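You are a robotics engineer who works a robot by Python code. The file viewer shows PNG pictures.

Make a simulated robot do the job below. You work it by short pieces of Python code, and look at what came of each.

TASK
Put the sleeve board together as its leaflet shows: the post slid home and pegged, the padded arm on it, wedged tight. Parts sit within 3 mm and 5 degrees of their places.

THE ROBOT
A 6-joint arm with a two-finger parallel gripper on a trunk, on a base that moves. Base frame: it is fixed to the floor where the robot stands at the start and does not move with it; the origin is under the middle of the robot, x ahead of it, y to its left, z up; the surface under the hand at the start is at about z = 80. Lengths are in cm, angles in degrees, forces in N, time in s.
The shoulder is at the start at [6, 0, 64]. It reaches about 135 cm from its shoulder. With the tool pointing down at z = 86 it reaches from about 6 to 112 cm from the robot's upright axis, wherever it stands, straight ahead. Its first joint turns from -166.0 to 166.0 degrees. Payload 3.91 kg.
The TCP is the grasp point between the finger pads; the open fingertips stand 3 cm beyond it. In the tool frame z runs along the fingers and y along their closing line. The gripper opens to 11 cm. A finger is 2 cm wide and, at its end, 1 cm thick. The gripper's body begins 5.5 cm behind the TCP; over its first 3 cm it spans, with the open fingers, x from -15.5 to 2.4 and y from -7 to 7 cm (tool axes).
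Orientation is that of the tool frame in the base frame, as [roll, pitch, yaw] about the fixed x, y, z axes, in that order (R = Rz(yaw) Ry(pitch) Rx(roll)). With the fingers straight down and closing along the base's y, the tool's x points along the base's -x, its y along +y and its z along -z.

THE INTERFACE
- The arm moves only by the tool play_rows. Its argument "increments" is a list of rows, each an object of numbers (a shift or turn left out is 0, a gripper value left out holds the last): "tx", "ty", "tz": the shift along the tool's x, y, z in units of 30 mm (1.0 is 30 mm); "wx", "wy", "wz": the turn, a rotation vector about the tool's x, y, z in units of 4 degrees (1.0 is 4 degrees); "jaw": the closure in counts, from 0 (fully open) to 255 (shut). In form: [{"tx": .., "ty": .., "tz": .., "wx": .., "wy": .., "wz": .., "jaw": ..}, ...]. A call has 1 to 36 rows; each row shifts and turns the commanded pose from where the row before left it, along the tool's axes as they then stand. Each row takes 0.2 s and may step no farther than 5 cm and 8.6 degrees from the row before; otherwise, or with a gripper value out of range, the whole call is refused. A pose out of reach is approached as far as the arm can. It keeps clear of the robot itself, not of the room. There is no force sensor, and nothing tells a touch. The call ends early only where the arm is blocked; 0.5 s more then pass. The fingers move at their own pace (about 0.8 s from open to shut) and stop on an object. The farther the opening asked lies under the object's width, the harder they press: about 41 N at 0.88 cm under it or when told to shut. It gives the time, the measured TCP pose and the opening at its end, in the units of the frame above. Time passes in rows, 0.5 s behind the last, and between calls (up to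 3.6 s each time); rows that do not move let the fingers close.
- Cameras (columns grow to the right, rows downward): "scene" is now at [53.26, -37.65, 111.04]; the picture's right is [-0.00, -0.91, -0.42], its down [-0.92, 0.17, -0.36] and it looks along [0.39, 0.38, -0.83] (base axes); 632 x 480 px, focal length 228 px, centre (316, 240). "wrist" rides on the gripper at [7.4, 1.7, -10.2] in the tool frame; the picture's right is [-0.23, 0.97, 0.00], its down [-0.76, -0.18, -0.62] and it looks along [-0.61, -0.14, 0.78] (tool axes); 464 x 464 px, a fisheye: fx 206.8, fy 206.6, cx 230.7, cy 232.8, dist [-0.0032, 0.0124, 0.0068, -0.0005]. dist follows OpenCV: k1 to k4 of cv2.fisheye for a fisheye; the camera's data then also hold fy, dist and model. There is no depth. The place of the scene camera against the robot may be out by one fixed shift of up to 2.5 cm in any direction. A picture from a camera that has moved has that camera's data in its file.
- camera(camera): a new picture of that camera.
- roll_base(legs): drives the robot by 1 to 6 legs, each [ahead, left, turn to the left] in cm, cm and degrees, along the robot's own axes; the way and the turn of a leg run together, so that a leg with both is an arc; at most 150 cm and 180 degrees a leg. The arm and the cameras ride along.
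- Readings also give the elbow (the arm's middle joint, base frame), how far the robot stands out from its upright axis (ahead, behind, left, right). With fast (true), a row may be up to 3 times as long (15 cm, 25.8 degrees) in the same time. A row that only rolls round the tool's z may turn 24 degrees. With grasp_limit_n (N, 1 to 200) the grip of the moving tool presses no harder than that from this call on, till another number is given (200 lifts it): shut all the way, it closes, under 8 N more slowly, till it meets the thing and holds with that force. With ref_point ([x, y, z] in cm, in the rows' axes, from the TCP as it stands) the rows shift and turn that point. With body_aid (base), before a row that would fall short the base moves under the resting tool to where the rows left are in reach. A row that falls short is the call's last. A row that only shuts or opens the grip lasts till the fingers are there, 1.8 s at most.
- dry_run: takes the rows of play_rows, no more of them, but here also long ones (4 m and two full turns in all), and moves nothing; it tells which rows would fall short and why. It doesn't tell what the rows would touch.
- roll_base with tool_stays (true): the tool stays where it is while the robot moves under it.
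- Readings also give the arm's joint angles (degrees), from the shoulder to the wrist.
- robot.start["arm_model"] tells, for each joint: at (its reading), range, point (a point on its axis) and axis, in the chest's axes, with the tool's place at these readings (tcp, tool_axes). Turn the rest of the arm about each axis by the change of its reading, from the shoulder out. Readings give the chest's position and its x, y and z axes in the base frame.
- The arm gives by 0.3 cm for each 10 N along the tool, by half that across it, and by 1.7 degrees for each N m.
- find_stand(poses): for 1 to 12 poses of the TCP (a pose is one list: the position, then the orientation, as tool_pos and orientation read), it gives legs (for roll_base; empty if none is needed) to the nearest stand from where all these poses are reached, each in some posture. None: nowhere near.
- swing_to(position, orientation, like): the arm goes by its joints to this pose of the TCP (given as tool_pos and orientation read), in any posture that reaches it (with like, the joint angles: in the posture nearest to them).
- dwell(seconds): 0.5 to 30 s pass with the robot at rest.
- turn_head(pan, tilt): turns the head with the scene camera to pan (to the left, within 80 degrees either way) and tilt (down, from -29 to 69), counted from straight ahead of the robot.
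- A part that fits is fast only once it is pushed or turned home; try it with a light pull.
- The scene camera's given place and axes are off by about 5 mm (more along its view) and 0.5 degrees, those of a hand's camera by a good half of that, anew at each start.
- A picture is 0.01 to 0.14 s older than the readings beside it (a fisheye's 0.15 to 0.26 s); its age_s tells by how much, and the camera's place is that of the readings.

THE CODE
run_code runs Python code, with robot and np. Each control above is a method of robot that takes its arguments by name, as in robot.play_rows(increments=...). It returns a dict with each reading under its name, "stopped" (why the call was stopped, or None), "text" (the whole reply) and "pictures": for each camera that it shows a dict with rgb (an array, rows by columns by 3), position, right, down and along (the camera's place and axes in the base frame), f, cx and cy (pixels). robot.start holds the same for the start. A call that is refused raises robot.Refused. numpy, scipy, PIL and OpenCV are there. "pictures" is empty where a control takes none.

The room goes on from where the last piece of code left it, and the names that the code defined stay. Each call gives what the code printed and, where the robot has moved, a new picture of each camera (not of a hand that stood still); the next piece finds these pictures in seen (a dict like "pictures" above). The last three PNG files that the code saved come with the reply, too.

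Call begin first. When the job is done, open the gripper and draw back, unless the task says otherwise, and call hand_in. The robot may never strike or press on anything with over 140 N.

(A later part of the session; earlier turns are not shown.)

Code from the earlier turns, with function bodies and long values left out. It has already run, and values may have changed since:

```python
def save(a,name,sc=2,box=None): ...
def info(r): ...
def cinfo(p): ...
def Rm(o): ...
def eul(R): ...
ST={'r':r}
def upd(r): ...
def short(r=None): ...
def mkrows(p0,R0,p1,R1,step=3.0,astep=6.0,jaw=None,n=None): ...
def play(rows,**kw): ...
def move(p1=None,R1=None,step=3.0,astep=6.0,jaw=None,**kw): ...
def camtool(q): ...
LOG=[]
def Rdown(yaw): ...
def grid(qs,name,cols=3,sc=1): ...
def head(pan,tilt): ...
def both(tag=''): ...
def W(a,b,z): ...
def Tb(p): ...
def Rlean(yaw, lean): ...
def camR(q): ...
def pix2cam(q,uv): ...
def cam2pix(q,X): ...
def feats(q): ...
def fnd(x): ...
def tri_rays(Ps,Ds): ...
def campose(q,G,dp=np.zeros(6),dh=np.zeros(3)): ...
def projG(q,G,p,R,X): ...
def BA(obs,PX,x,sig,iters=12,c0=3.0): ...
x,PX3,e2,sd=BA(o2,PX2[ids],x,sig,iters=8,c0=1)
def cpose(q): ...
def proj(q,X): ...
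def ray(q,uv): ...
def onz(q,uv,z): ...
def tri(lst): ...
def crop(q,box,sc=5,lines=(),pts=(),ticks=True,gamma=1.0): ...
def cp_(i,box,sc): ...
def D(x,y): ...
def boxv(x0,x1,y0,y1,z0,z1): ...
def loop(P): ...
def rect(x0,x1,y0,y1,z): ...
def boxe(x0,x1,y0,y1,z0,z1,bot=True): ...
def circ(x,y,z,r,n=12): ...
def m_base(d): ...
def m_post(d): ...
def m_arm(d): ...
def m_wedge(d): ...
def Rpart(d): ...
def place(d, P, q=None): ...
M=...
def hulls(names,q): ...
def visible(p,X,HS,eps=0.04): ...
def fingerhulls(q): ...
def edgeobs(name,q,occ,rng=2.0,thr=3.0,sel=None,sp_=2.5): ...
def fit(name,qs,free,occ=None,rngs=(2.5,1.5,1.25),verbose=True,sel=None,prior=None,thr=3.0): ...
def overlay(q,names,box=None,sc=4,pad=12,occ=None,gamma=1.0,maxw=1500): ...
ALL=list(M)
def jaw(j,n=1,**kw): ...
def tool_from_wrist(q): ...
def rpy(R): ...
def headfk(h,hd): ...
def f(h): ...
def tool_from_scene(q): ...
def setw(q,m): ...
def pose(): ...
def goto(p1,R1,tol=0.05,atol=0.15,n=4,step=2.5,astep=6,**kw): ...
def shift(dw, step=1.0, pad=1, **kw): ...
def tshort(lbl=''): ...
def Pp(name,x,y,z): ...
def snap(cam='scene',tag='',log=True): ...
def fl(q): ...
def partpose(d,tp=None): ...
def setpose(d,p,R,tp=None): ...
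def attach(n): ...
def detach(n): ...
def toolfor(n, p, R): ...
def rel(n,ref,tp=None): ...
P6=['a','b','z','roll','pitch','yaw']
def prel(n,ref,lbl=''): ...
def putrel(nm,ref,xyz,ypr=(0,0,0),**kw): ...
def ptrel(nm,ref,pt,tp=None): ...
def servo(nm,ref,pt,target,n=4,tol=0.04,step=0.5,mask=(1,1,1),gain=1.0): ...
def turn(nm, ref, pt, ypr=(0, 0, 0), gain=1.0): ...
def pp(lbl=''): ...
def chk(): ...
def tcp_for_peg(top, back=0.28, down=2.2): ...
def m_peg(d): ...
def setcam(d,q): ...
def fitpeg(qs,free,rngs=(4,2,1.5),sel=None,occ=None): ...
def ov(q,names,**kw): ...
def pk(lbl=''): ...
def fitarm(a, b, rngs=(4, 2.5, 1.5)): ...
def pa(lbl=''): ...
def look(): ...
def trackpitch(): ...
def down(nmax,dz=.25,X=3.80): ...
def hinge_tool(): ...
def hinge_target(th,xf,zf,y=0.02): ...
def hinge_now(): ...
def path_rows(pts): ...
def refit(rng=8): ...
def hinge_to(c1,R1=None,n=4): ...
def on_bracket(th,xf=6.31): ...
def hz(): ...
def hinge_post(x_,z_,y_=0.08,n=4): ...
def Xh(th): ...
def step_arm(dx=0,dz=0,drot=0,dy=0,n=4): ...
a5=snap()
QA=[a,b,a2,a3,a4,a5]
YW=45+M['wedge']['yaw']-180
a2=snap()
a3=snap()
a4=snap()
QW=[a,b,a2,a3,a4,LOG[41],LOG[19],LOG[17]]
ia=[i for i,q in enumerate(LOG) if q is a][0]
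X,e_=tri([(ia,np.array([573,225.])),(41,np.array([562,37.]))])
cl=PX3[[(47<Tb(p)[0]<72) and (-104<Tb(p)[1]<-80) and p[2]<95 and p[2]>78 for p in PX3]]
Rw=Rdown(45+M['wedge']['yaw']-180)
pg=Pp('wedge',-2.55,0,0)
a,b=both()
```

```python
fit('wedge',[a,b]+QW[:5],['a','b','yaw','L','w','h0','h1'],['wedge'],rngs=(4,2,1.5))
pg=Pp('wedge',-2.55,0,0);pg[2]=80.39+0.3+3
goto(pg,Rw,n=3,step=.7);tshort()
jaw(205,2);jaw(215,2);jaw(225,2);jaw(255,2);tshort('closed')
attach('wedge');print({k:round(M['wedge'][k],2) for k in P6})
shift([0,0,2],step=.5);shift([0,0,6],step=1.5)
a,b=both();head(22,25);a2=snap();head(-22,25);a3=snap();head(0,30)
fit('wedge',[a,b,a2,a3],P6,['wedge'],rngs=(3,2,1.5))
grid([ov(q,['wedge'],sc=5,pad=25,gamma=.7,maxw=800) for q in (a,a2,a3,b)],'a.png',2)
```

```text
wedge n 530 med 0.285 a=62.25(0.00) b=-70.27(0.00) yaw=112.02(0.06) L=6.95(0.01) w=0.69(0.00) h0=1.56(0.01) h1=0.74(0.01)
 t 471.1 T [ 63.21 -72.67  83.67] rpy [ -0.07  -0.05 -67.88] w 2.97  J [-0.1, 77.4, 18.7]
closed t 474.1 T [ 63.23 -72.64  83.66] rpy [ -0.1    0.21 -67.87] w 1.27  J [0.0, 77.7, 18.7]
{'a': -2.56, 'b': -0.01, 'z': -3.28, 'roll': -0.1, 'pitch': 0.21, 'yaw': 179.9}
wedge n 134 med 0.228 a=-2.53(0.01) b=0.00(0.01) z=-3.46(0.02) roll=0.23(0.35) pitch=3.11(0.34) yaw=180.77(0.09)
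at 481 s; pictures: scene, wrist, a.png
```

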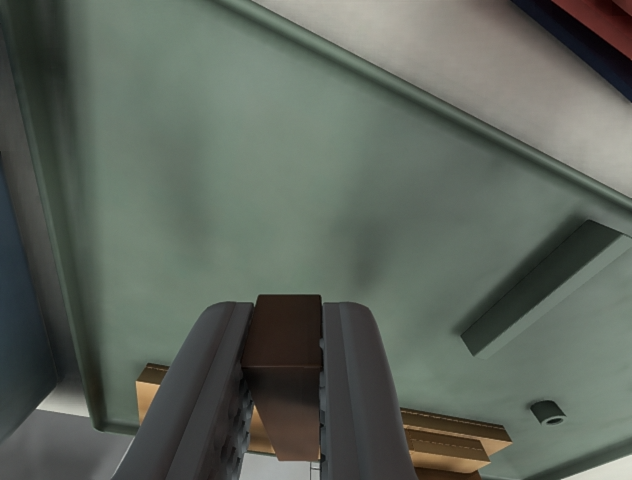

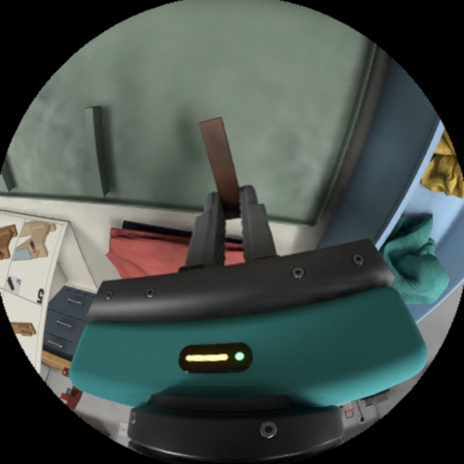

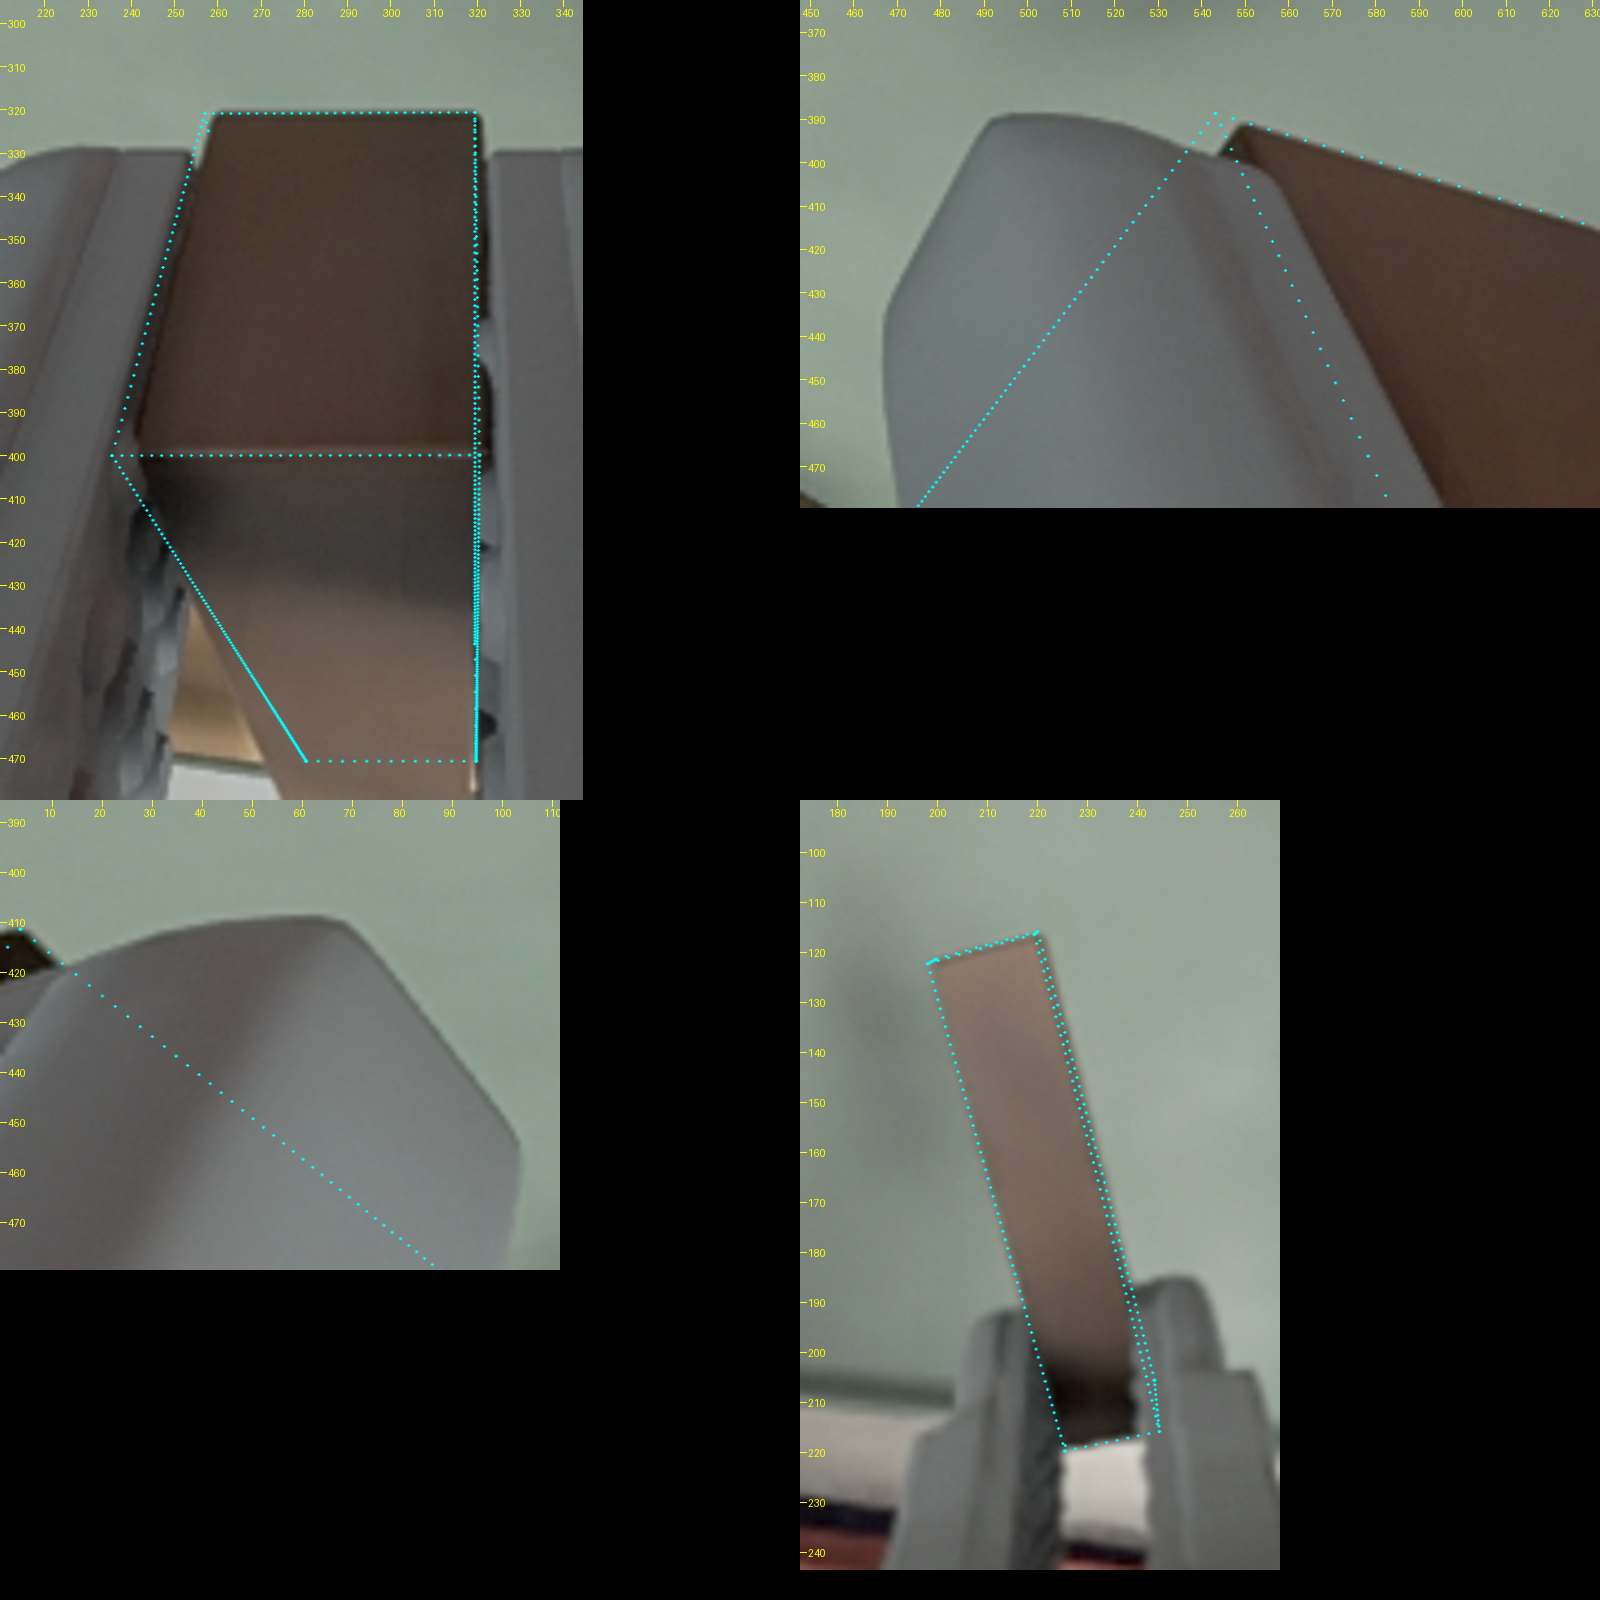

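```python
M['wedge'].update(a=-2.56,b=0,z=-3.28,roll=0,pitch=0.2,yaw=180,w=.67)
a=snap();head(0,34);a2=snap();head(12,33);a3=snap();head(0,30)
fit('wedge',[a,a2,a3,b],['a','b','z','pitch','yaw','w','h1','h0'],['wedge'],rngs=(3,2,1.5),prior=dict(h0=.03,h1=.03,z=.05))
grid([ov(q,['wedge'],sc=4.5,pad=18,gamma=.7,maxw=900) for q in (a,a2,a3,b)],'a.png',2)
```

```text
wedge n 243 med 0.169 a=-2.51(0.01) b=0.00(0.01) z=-3.58(0.03) pitch=5.24(0.54) yaw=180.34(0.14) w=0.71(0.00) h1=1.38(0.06) h0=1.54(0.01)
at 484 s; pictures: scene, wrist, a.png
```

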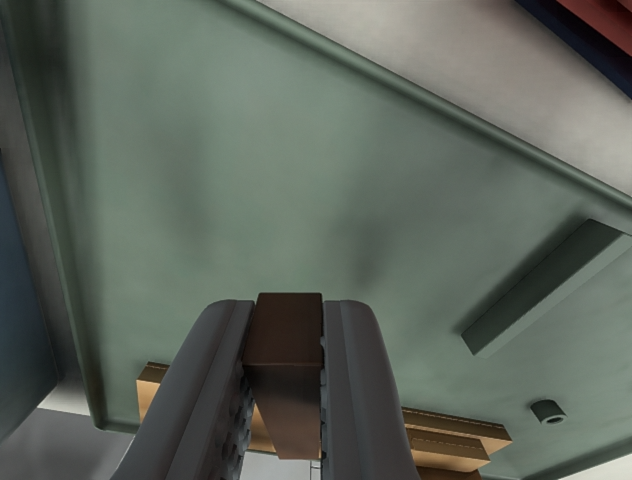

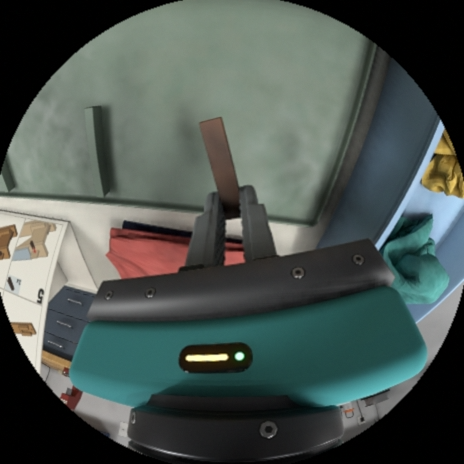

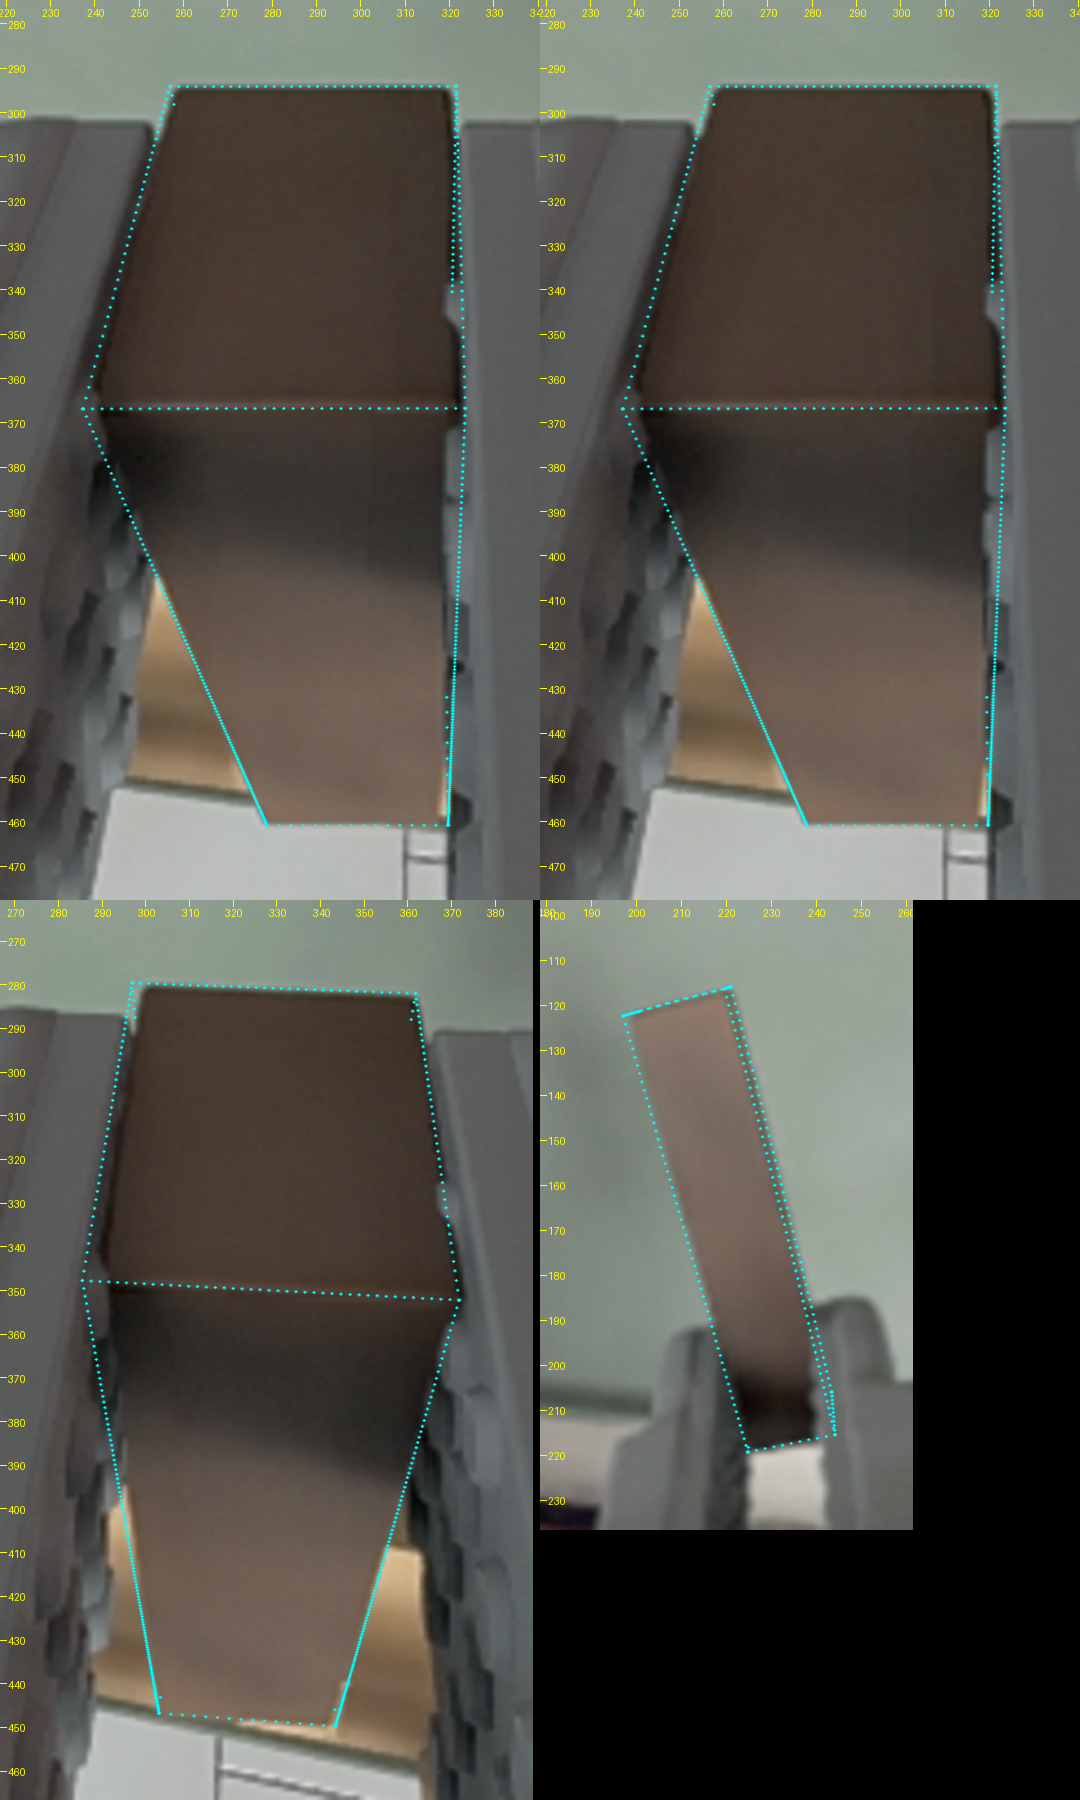

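```python
print(a['head'],a2['head'],a3['head'])
INH=[a,a2,a3,b];winhand=dict(M['wedge'])
def m_wedge(d):
    l,w=d['L']/2,d['w'];e0,e1=d.get('e0',0),d.get('e1',0)
    bot=rect(-l,l,-w,w,0);top=[(-l+e0,-w,d['h0']),(l+e1,-w,d['h1']),(l+e1,w,d['h1']),(-l+e0,w,d['h0'])]
    return loop(top)+loop(bot)+list(zip(bot,top)),[np.array(bot+top)]
M['wedge']=dict(fn=m_wedge,a=62.25,b=-70.27,z=80.39,yaw=112.05,L=6.96,w=.69,h0=1.57,h1=.76,e0=0,e1=0)
cw=Pp('wedge',0,0,.5);cand=[]
for i,q in enumerate(LOG[:ia+7]):
    if q['cam']!='scene':continue
    p,R=cpose(q);v=p-cw;u=proj(q,Pp('wedge',-3.5,0,.5))[0]
    if (cw-p)@R[:,2]>0 and 5<u[0]<627 and 5<u[1]<475:
        vl=partpose(M['wedge'])[1].T@v;cand.append((abs(vl[1])/np.linalg.norm(v)**2*np.linalg.norm(v)/((cw-p)@R[:,2]),i,np.round(vl,1),np.round(u)))
cand.sort(key=lambda c:-c[0])
for c in cand[:25]:print(c)
```

```text
[0.0, 29.9] [0.0, 29.9] [3.3, 30.9]
(np.float64(0.025296976549652714), 109, array([26.2, 31.4,  7.2]), array([118., 385.]))
(np.float64(0.025012873076834755), 117, array([26.6, 31.3,  8.7]), array([105., 380.]))
(np.float64(0.023888978928268172), 110, array([22.2, 31.2,  3. ]), array([221., 332.]))
(np.float64(0.023850874474949817), 112, array([22.3, 31.1,  3. ]), array([220., 332.]))
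(np.float64(0.023650233905343824), 260, array([-2.8,  5.8, 17.2]), array([ 91., 185.]))
(np.float64(0.023594857105039606), 106, array([22.7, 32.6,  6.3]), array([221., 359.]))
(np.float64(0.023514834330484218), 108, array([19.3, 33.8,  7.1]), array([304., 334.]))
(np.float64(0.023078365794332423), 116, array([18.9, 33.9,  8.6]), array([315., 325.]))
(np.float64(0.021472078226190534), 114, array([22.3, 31.2,  9.3]), array([227., 292.]))
(np.float64(0.020437259887852326), 150, array([ 19. , -11.5,  22.6]), array([626., 413.]))
(np.float64(0.01992152159188132), 104, array([32.8, 25.9, 15.7]), array([515.,  38.]))
(np.float64(0.019893194507932702), 123, array([31.3, 25.4,  3.7]), array([140., 335.]))
(np.float64(0.019627449555133358), 122, array([31.4, 25.3,  4.4]), array([141., 330.]))
(np.float64(0.019587008460599714), 125, array([31.2, 25.1,  3.5]), array([141., 320.]))
(np.float64(0.019584872113530497), 118, array([31.8, 26.6,  5. ]), array([144., 341.]))
(np.float64(0.019451427026679083), 124, array([31.2, 25.1,  4.2]), array([143., 318.]))
(np.float64(0.018988432623191793), 179, array([ 19.1, -11. ,  24.2]), array([626., 442.]))
(np.float64(0.018919081726951437), 120, array([28.4, 28.2,  5.2]), array([240., 318.]))
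(np.float64(0.01888149104331217), 152, array([ 18.9, -11.4,  23.6]), array([611., 410.]))
(np.float64(0.01881302819655302), 148, array([ 18.9, -11.6,  23.9]), array([608., 411.]))
(np.float64(0.018802452822131204), 126, array([33. , 30.6,  6. ]), array([160., 352.]))
(np.float64(0.018577509018820472), 176, array([ 19.1, -11. ,  24.5]), array([623., 441.]))
(np.float64(0.018577509018820472), 178, array([ 19.1, -11. ,  24.5]), array([623., 441.]))
(np.float64(0.018360739627858117), 162, array([ 19. , -11.1,  24.7]), array([616., 437.]))
(np.float64(0.018343404947922436), 174, array([ 19.1, -10.9,  24.6]), array([620., 440.]))
at 484 s; pictures: none, as the robot has not moved
```

```python
M['wedge']=dict(fn=m_wedge,intool=True,a=-2.54,b=0,z=-3.28,roll=0,pitch=0.2,yaw=180.2,L=6.96,w=.69,h0=1.57,h1=.76,e0=0,e1=0)
head(0,24)
YA=93.9;Rw=Rdown(45+YA-180)
goto(W(66,-74.5,88),Rw,n=1,step=1.5);goto(W(66,-74.5,83.72),Rw,n=2,step=.7);tshort()
detach('wedge');jaw(215,2);jaw(190,2)
shift([0,0,4],step=1)
goto(W(53.8,-68.3,87.5),Rw,n=1,step=1.5);head(30,15)
goto(W(53.8,-68.3,84.3),Rw,n=1,step=1);tshort()
a=snap();head(40,12);a2=snap();head(32,22);a3=snap()
M['wedge'].update(z=80.39,pitch=0,roll=0)
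fit('wedge',[a,a2,a3],['a','b','yaw'],['wedge'],rngs=(5,3,1.5))
grid([ov(q,['wedge'],sc=4,pad=18,gamma=.6,maxw=1200) for q in (a,a2,a3)],'a.png',3)
```

```text
t 489.6 T [ 66.07 -74.54  83.71] rpy [ -0.28   0.22 -86.43] w 1.27  J [-0.1, 80.4, 37.8]
 t 498.0 T [ 53.75 -68.39  84.27] rpy [  0.23  -0.11 -86.4 ] w 2.79  J [0.2, 72.3, 34.0]
wedge n 272 med 0.356 a=65.91(0.00) b=-71.98(0.00) yaw=93.52(0.10)
at 500 s; pictures: scene, wrist, a.png
```

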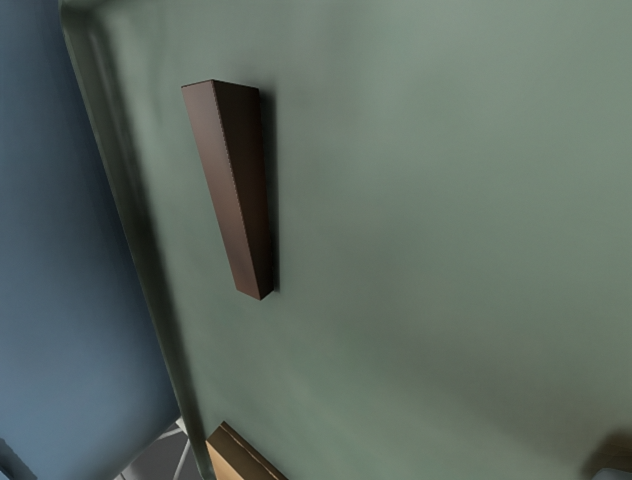

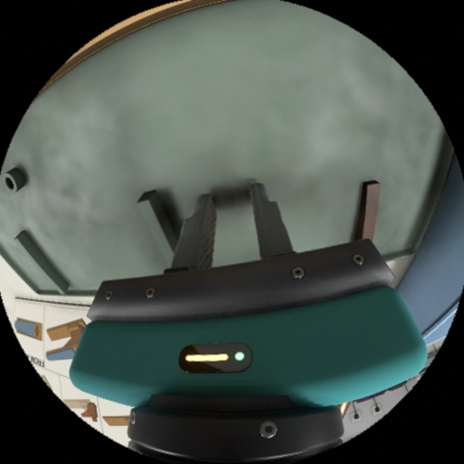

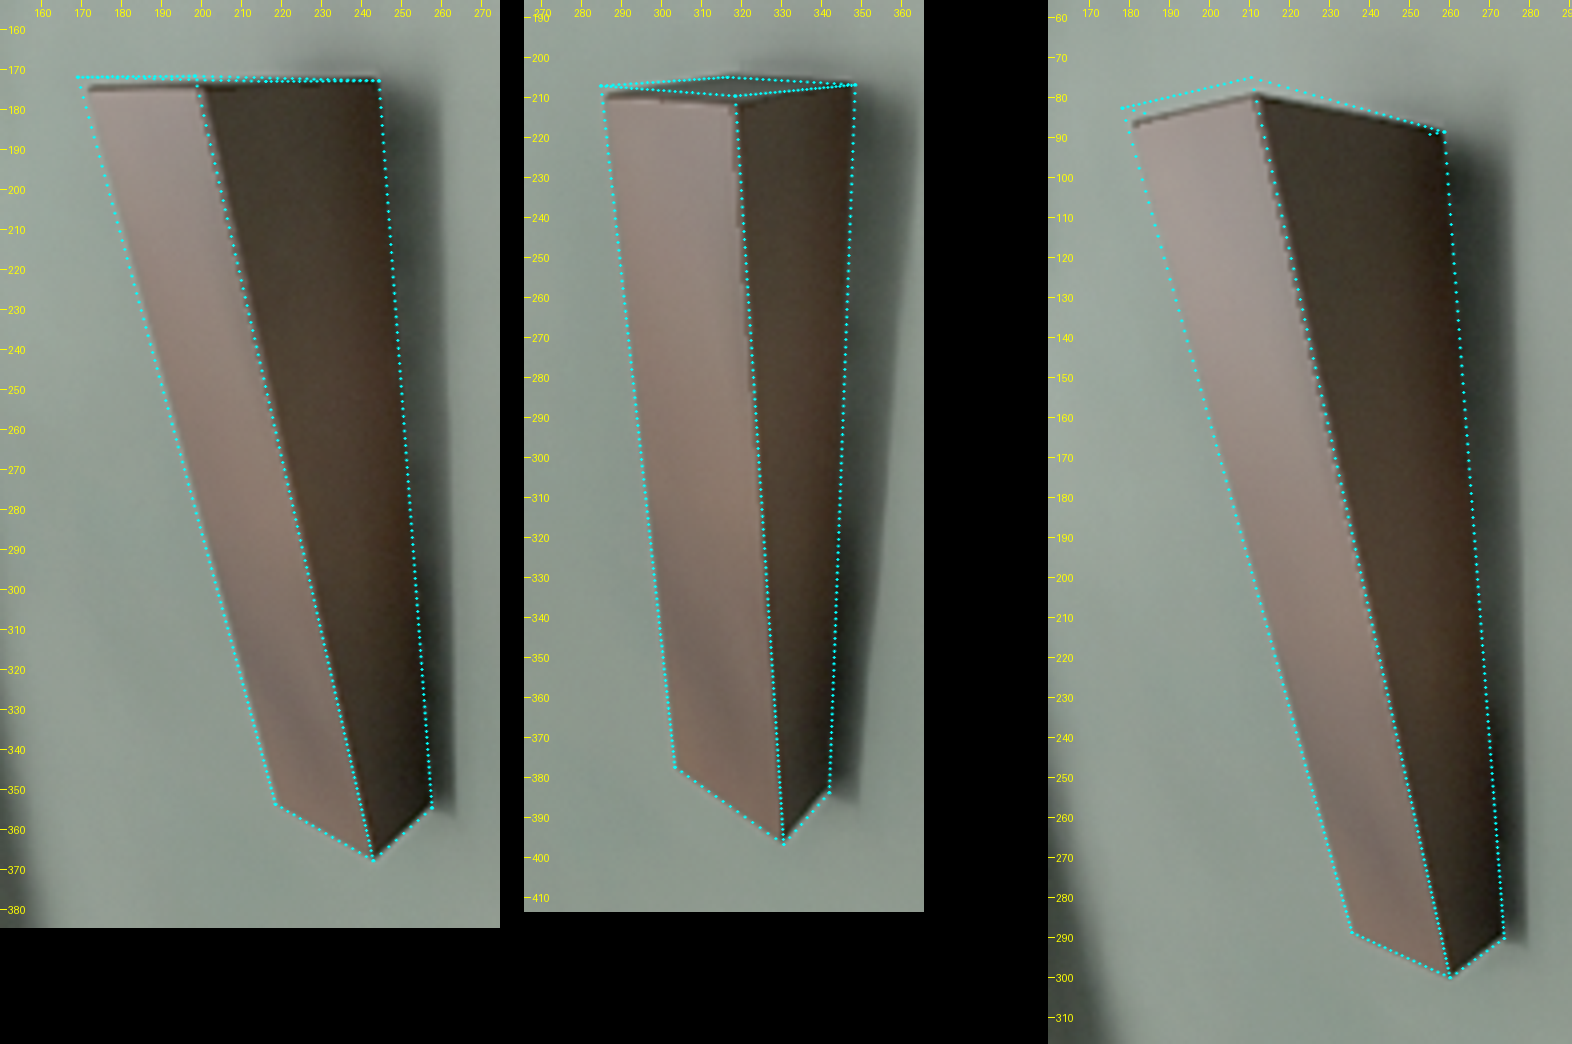

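```python
fit('wedge',[a,a2,a3],['a','b','yaw','L','w','h0','h1','e0','e1'],['wedge'],rngs=(5,3,2,1.5))
d=M['wedge'];print(np.degrees(np.arctan([d['e0']/d['h0'],d['e1']/d['h1'],(d['h0']-d['h1'])/d['L']])))
grid([crop(a,(160,155,270,200),8,gamma=.55),crop(a2,(270,190,380,235),8,gamma=.55),crop(a3,(170,65,280,110),8,gamma=.55),crop(a,(180,335,290,380),8,gamma=.55)],'a.png',2)
grid([ov(a,['wedge'],box=(160,155,270,200),sc=8,gamma=.55),ov(a2,['wedge'],box=(270,190,380,235),sc=8,gamma=.55),ov(a3,['wedge'],box=(170,65,280,110),sc=8,gamma=.55),ov(a,['wedge'],box=(180,335,290,380),sc=8,gamma=.55)],'b.png',2)
save(crop(LOG[39],(125,338,172,372),24,gamma=.6),'c.png',1)
```

```text
wedge n 313 med 0.125 a=65.95(0.01) b=-71.99(0.01) yaw=93.72(0.12) L=6.99(0.02) w=0.68(0.00) h0=1.51(0.01) h1=0.72(0.01) e0=0.08(0.00) e1=0.06(0.02)
[3.049 4.673 6.46 ]
at 500 s; pictures: a.png, b.png, c.png
```

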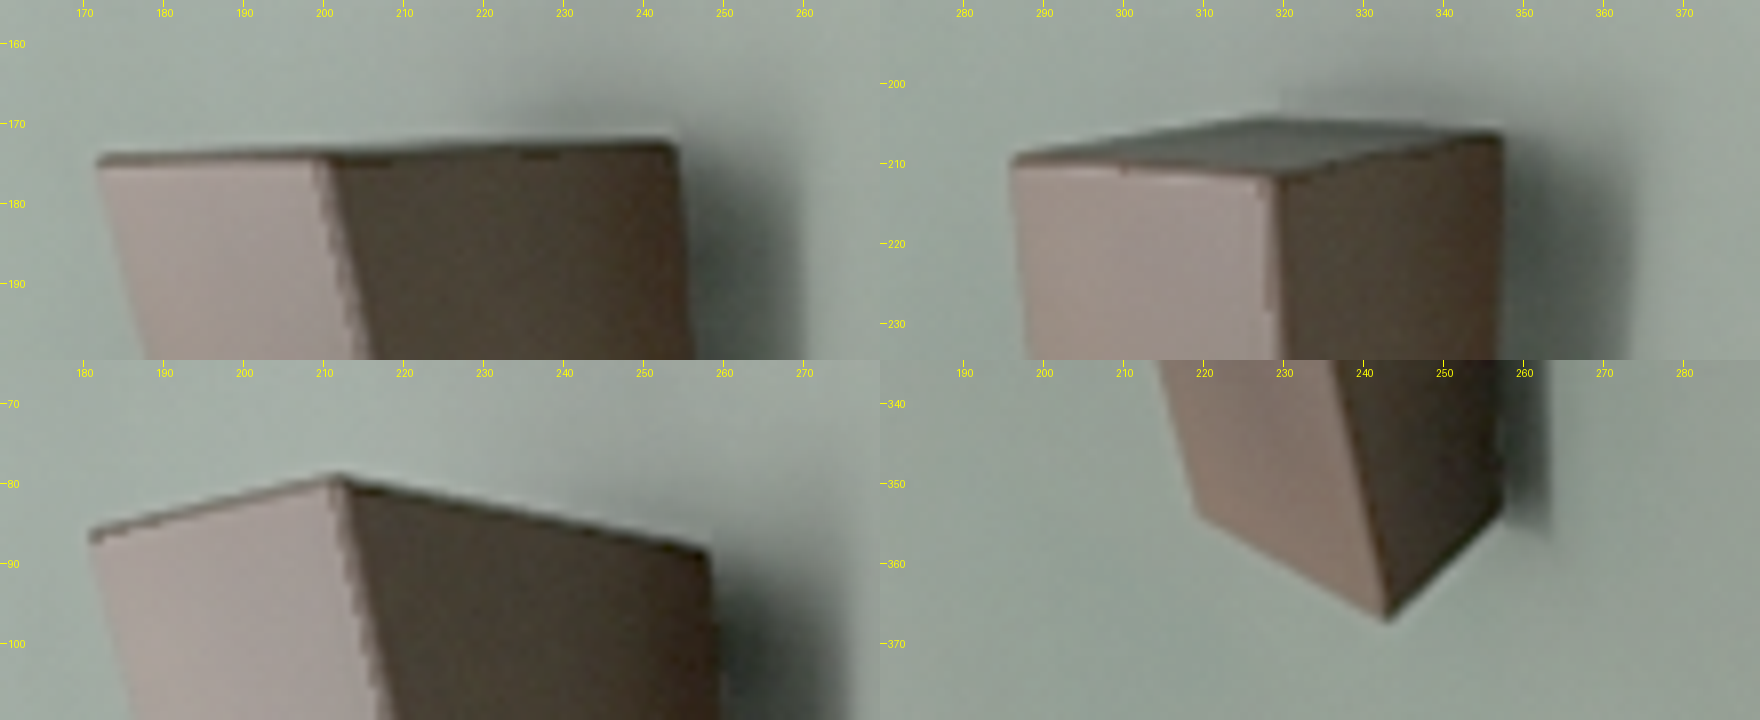

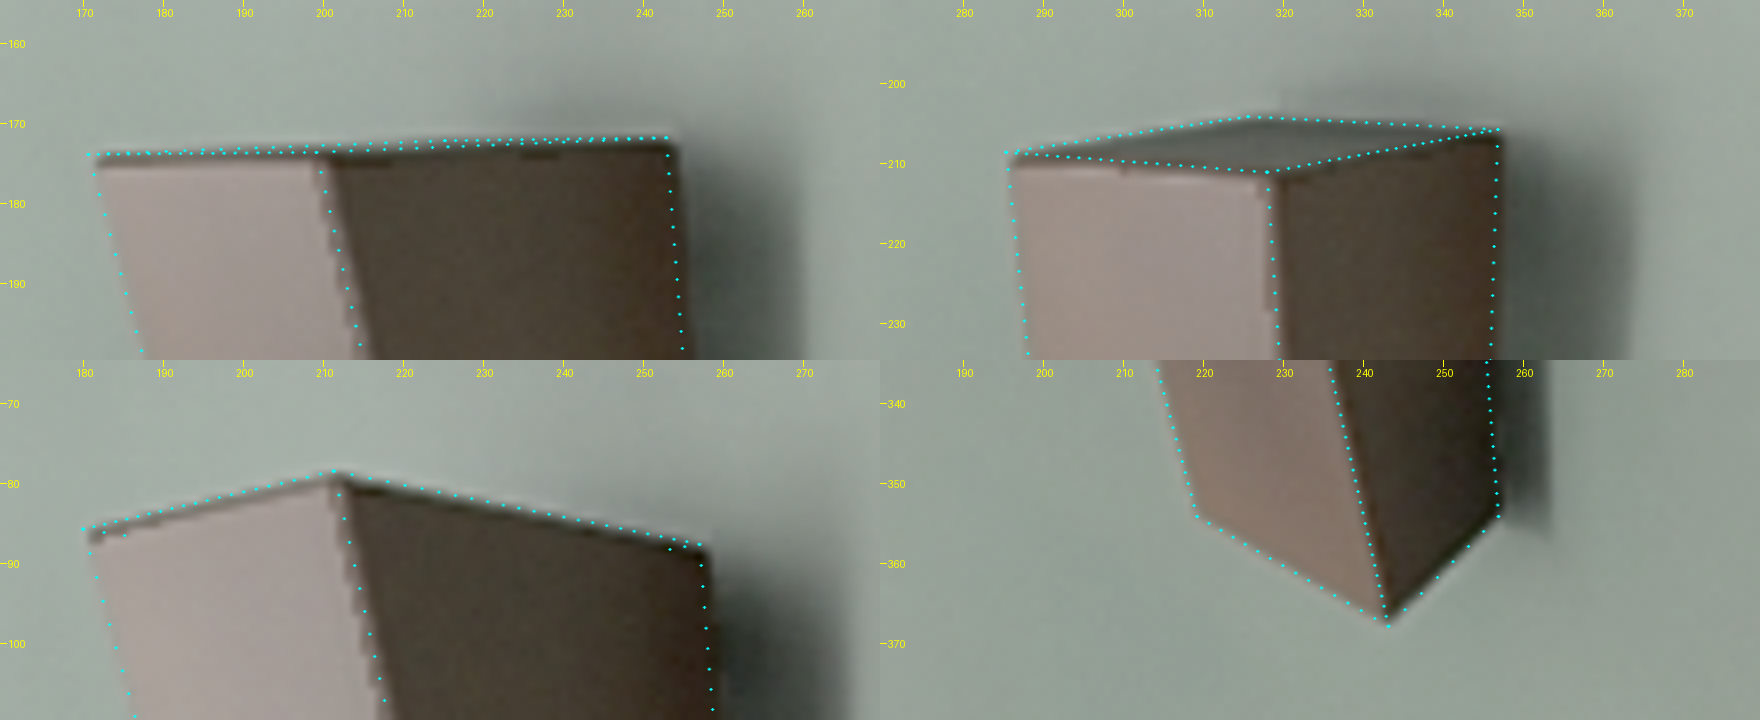

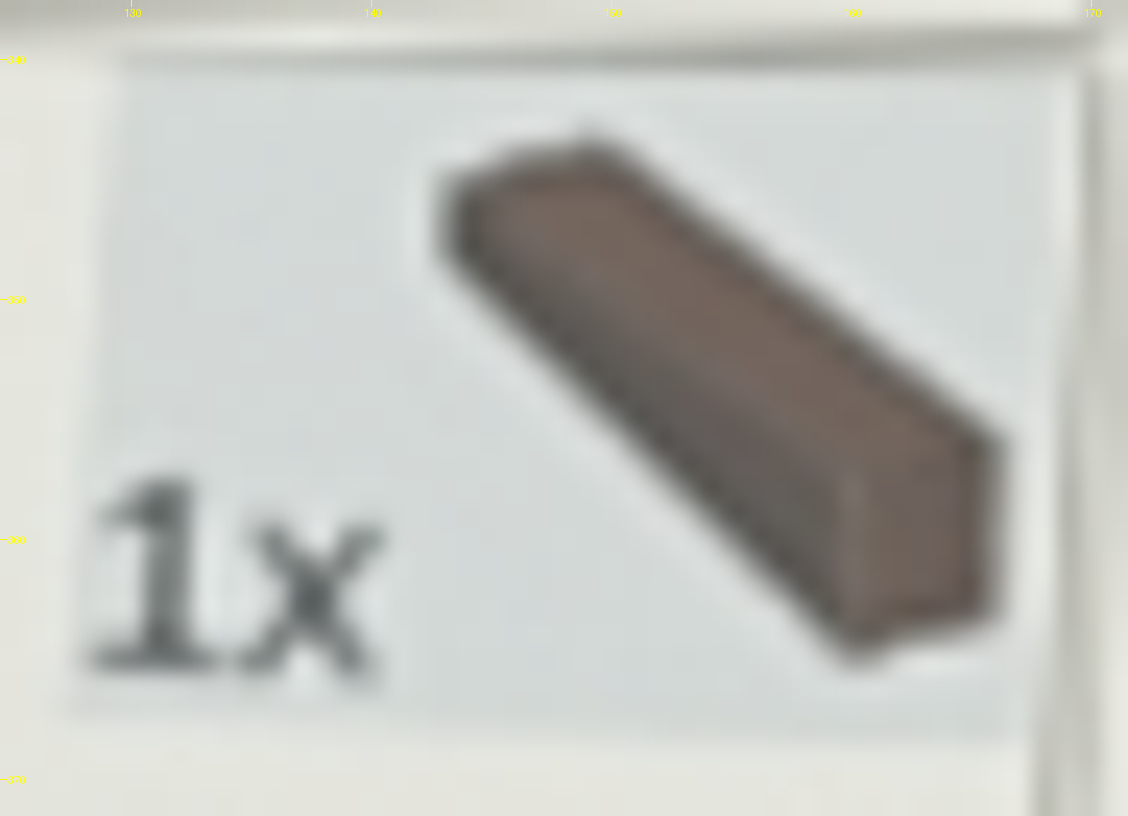

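```python
M['wedge'].update(z=80.37,h0=1.55,h1=.76,e0=.085,e1=.045,w=.69,L=7.0)
head(0,20)
shift([0,0,4],step=1.5)
Rw=Rdown(45+M['wedge']['yaw']-180);pg=Pp('wedge',-2.55,0,0);pg[2]=80.39+0.3+3
goto(pg+[0,0,4],Rw,n=2,step=1.5);head(0,27);a,b=both()
fit('wedge',[a,b],['a','b','yaw'],['wedge'],rngs=(3,2,1.5))
Rw=Rdown(45+M['wedge']['yaw']-180);pg=Pp('wedge',-2.55,0,0);pg[2]=80.39+0.3+3
goto(pg,Rw,n=3,step=.7);tshort()
jaw(205,2);jaw(215,2);jaw(225,2);jaw(255,2);tshort('closed')
attach('wedge');print({k:round(M['wedge'][k],2) for k in P6})
shift([0,0,2],step=.5);shift([0,0,6],step=1.5)
head(0,28.5);a,b=both()
fit('wedge',[a,b],['a','b','z','pitch','yaw'],['wedge'],rngs=(3,2,1.5),prior=dict(z=.03,pitch=.5))
grid([ov(q,['wedge'],sc=4.5,pad=18,gamma=.7,maxw=900) for q in (a,b)],'a.png',2)
p,R=pose();goto(W(62,-70,104),R,n=1,step=2)
```

```text
wedge n 177 med 0.195 a=65.90(0.00) b=-71.96(0.00) yaw=93.51(0.08)
 t 510.5 T [ 66.   -74.45  83.64] rpy [  0.06   0.17 -86.4 ] w 2.79  J [0.2, 80.1, 37.7]
closed t 513.9 T [ 65.98 -74.49  83.65] rpy [ -0.08  -0.08 -86.44] w 1.27  J [-0.1, 79.9, 37.8]
{'a': -2.54, 'b': 0.09, 'z': -3.28, 'roll': -0.08, 'pitch': -0.08, 'yaw': 179.95}
wedge n 118 med 0.154 a=-2.50(0.01) b=0.04(0.01) z=-3.29(0.01) pitch=0.85(0.17) yaw=180.19(0.14)
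at 520 s; pictures: scene, wrist, a.png
```

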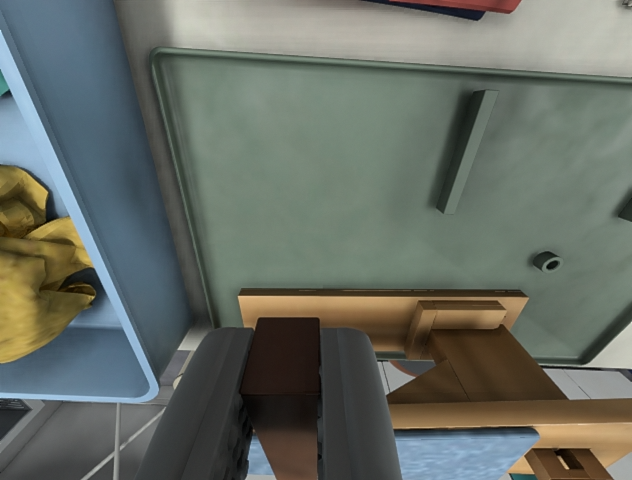

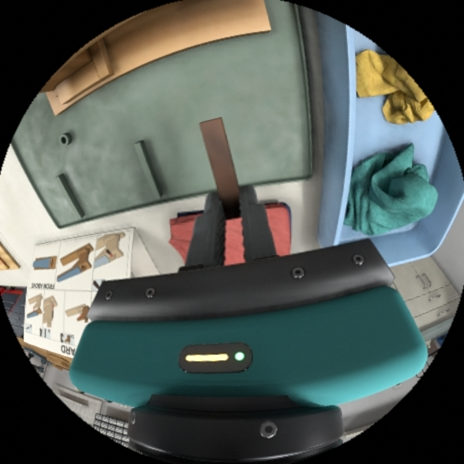

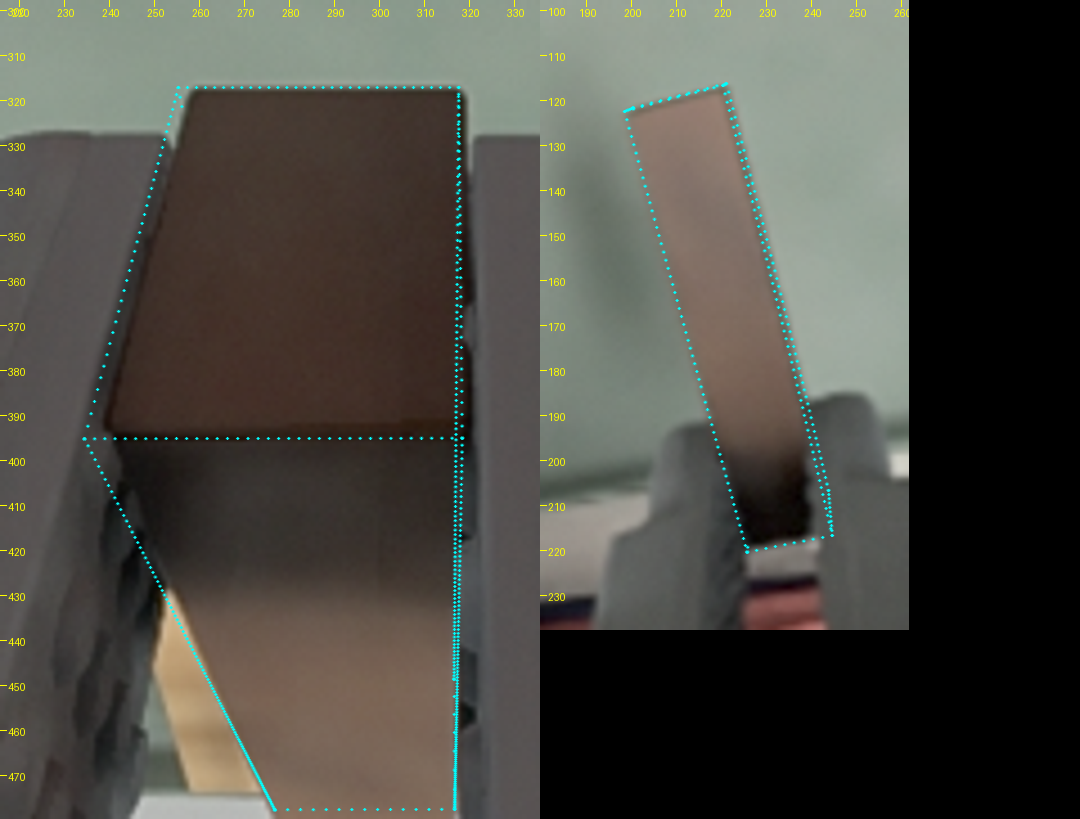

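```python
M['wedge'].update(a=-2.52,b=0.02,z=-3.29,pitch=0.1,yaw=180.1,roll=-.08)
TIP=(3.5,0,0)
putrel('wedge','arm',(0.02,-6.5,5),(0,0,90),n=1,step=2.5)
a0,b0=both()
putrel('wedge','arm',(0.02,-5.6,0.6),(0,0,90),n=3,step=1)
a,b=both()
fit('post',[a0,b0,a,b],['a','b','z','yaw'],ALL,prior=dict(a=.1,b=.1,z=.05,yaw=.3));fit('arm',[a0,b0,a,b],['a','b','z','yaw'],ALL,prior=dict(a=.1,b=.1,z=.05,yaw=.3));prel('arm','post')
def pw(lbl=''):
    tp=pose();x_,o=ptrel('wedge','post',TIP,tp);y_,o2=ptrel('wedge','arm',TIP,tp);c,_=ptrel('wedge','post',(0,0,0),tp)
    print(lbl,'tip: dX',round(x_[0]-M['post']['hx'],2),'Y',round(x_[1],2),'Z over arm',round(y_[2],2),'| centre dX',round(c[0]-M['post']['hx'],2),'Y',round(c[1],2),'ang',np.round(o2-[0,0,90],2),ST['r']['width'],ST['r']['stopped'] or '');return x_,y_
pw()
grid([ov(a,ALL,box=(200,330,400,480),sc=4.5,gamma=.7),ov(b,ALL,box=(120,20,320,230),sc=4.5,gamma=.7)],'a.png',2)
```

```text
post n 278 med 0.272 a=34.83(0.00) b=-50.39(0.01) z=82.10(0.02) yaw=4.13(0.08)
arm n 208 med 0.271 a=38.76(0.01) b=-50.22(0.01) z=95.74(0.01) yaw=4.21(0.07)
 arm in post [ 3.77 -0.07 13.69] [-0.11 -0.33  0.09] w 1.27 
 tip: dX 0.04 Y -2.12 Z over arm 0.63 | centre dX 0.04 Y -5.62 ang [ 0.   -0.49 -0.05] 1.27
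at 527 s; pictures: scene, wrist, a.png
```

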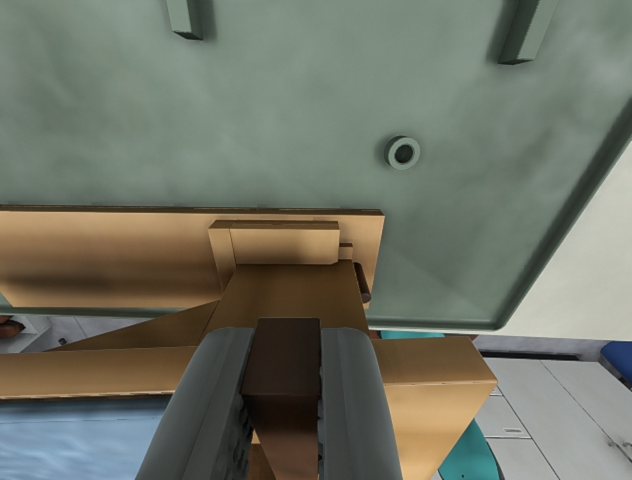

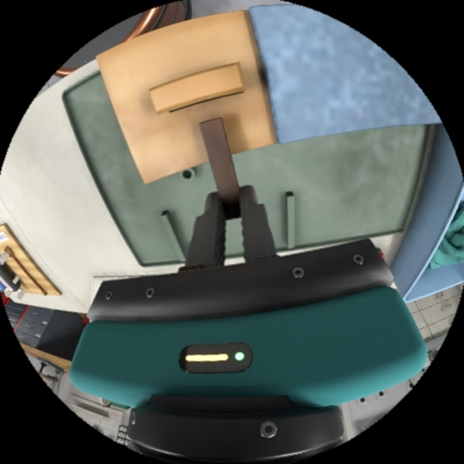

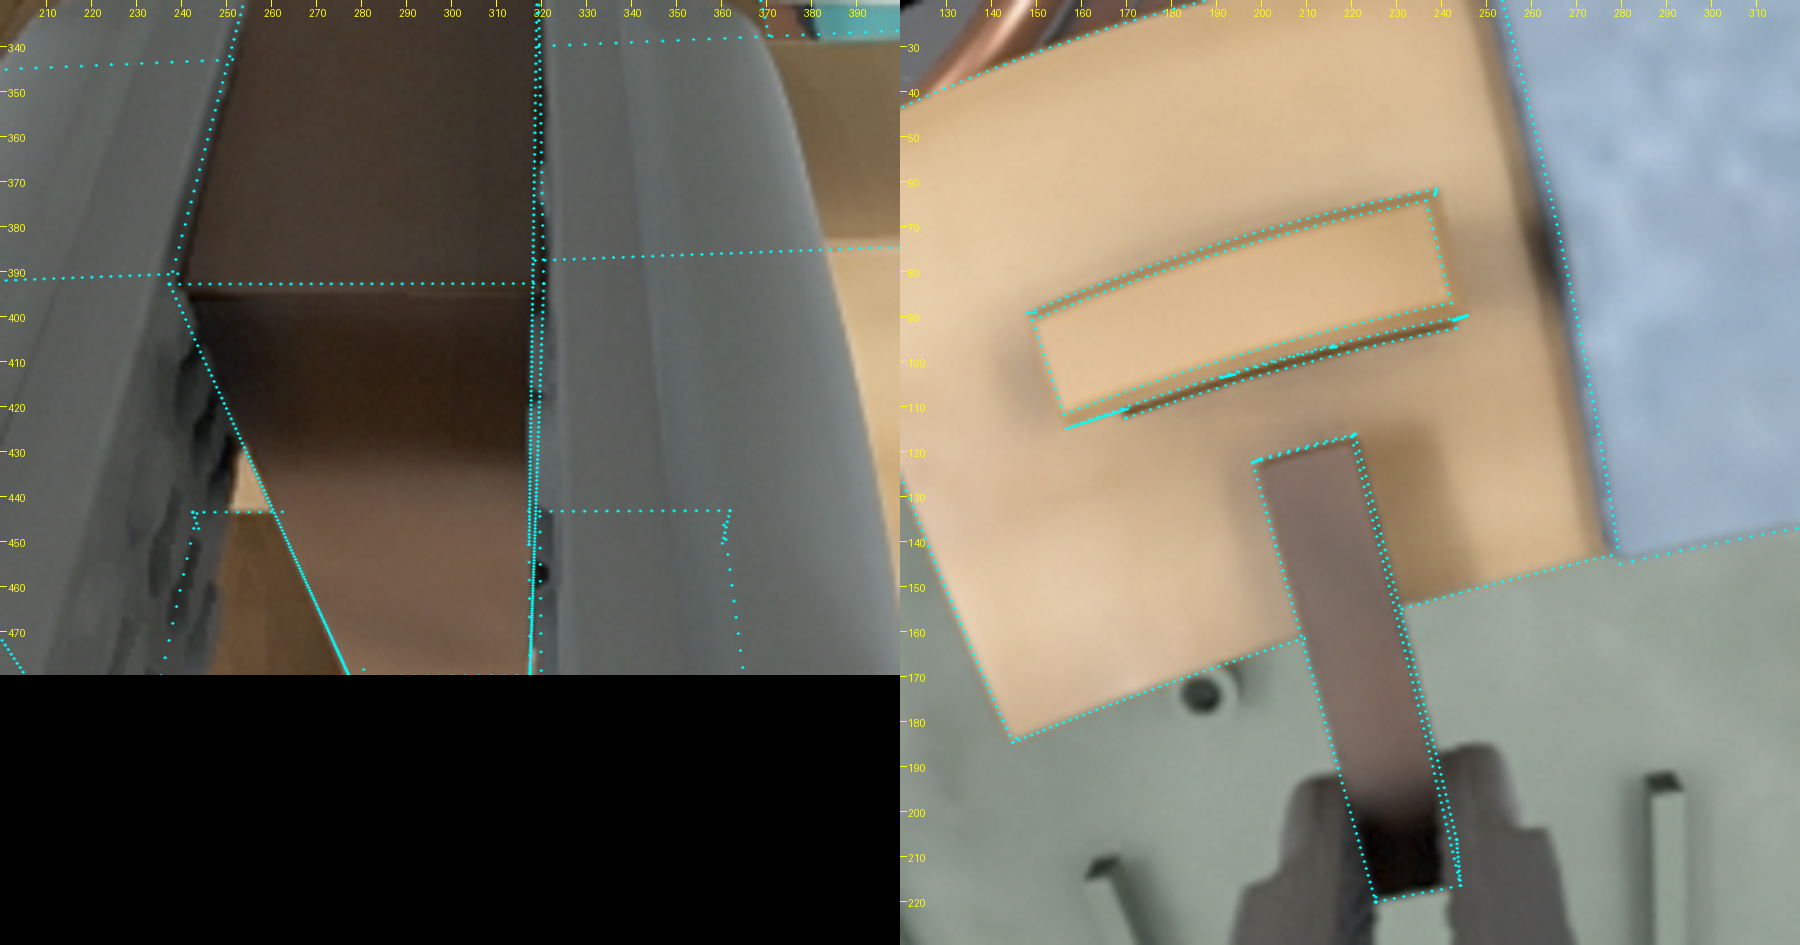

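```python
turn('wedge','arm',TIP,(0,0.1,90),gain=.9);pw()
def wmove(Y,Z,gx=1.0,gz=1.0,step=.3,n=1,tol=.03):
    for k in range(n):
        tp=pose();x_,_=ptrel('wedge','post',TIP,tp);y_,_=ptrel('wedge','arm',TIP,tp)
        er=np.array([(M['post']['hx']-x_[0])*gx,Y-x_[1],(Z-y_[2])*gz])
        if k and np.abs(er*[1,.3,.7]).max()<tol:break
        shift(partpose(M['arm'])[1]@er*(1 if k==0 else .7),step=step,pad=2)
def board():
    a=snap();b=snap('wrist');d0=dict(M['arm'])
    fit('arm',[a,b],['a','b','yaw'],ALL,verbose=False,prior=dict(a=.3,b=.3,yaw=1));dl=[M['arm'][k]-d0[k] for k in('a','b','yaw')];M['arm']=d0
    print('      board moved',np.round(dl,2));return a,b,dl
wmove(-1.15,0.17,n=4);pw();board()
for Y in (-0.65,0.0,0.9):
    wmove(Y,0.15,gx=.6,gz=.6,step=.2);pw();a,b,dl=board()
    if abs(dl[1])>.2:print('pushing');break
grid([ov(a,ALL,box=(200,330,400,480),sc=4.5,gamma=.7),ov(b,ALL,box=(120,20,320,230),sc=4.5,gamma=.7)],'a.png',2)
```

```text
tip: dX 0.09 Y -2.13 Z over arm 0.58 | centre dX 0.09 Y -5.63 ang [ 0.02  0.19 -0.06] 1.27 
 tip: dX 0.04 Y -1.07 Z over arm 0.18 | centre dX 0.04 Y -4.57 ang [ 0.03  0.27 -0.06] 1.27 
      board moved [-0.03  0.09 -0.06]
 tip: dX -0.0 Y -0.7 Z over arm 0.12 | centre dX -0.0 Y -4.2 ang [ 0.04  0.27 -0.06] 1.27 
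      board moved [-0.04  0.06  0.04]
 tip: dX -0.02 Y 0.04 Z over arm 0.18 | centre dX -0.02 Y -3.46 ang [ 0.03  0.28 -0.06] 1.27 
      board moved [-0.03  0.14  0.14]
 tip: dX -0.0 Y 0.81 Z over arm 0.2 | centre dX -0.0 Y -2.69 ang [ 0.04  0.27 -0.06] 1.27 
      board moved [-0.03  0.06 -0.07]
at 535 s; pictures: scene, wrist, a.png
```

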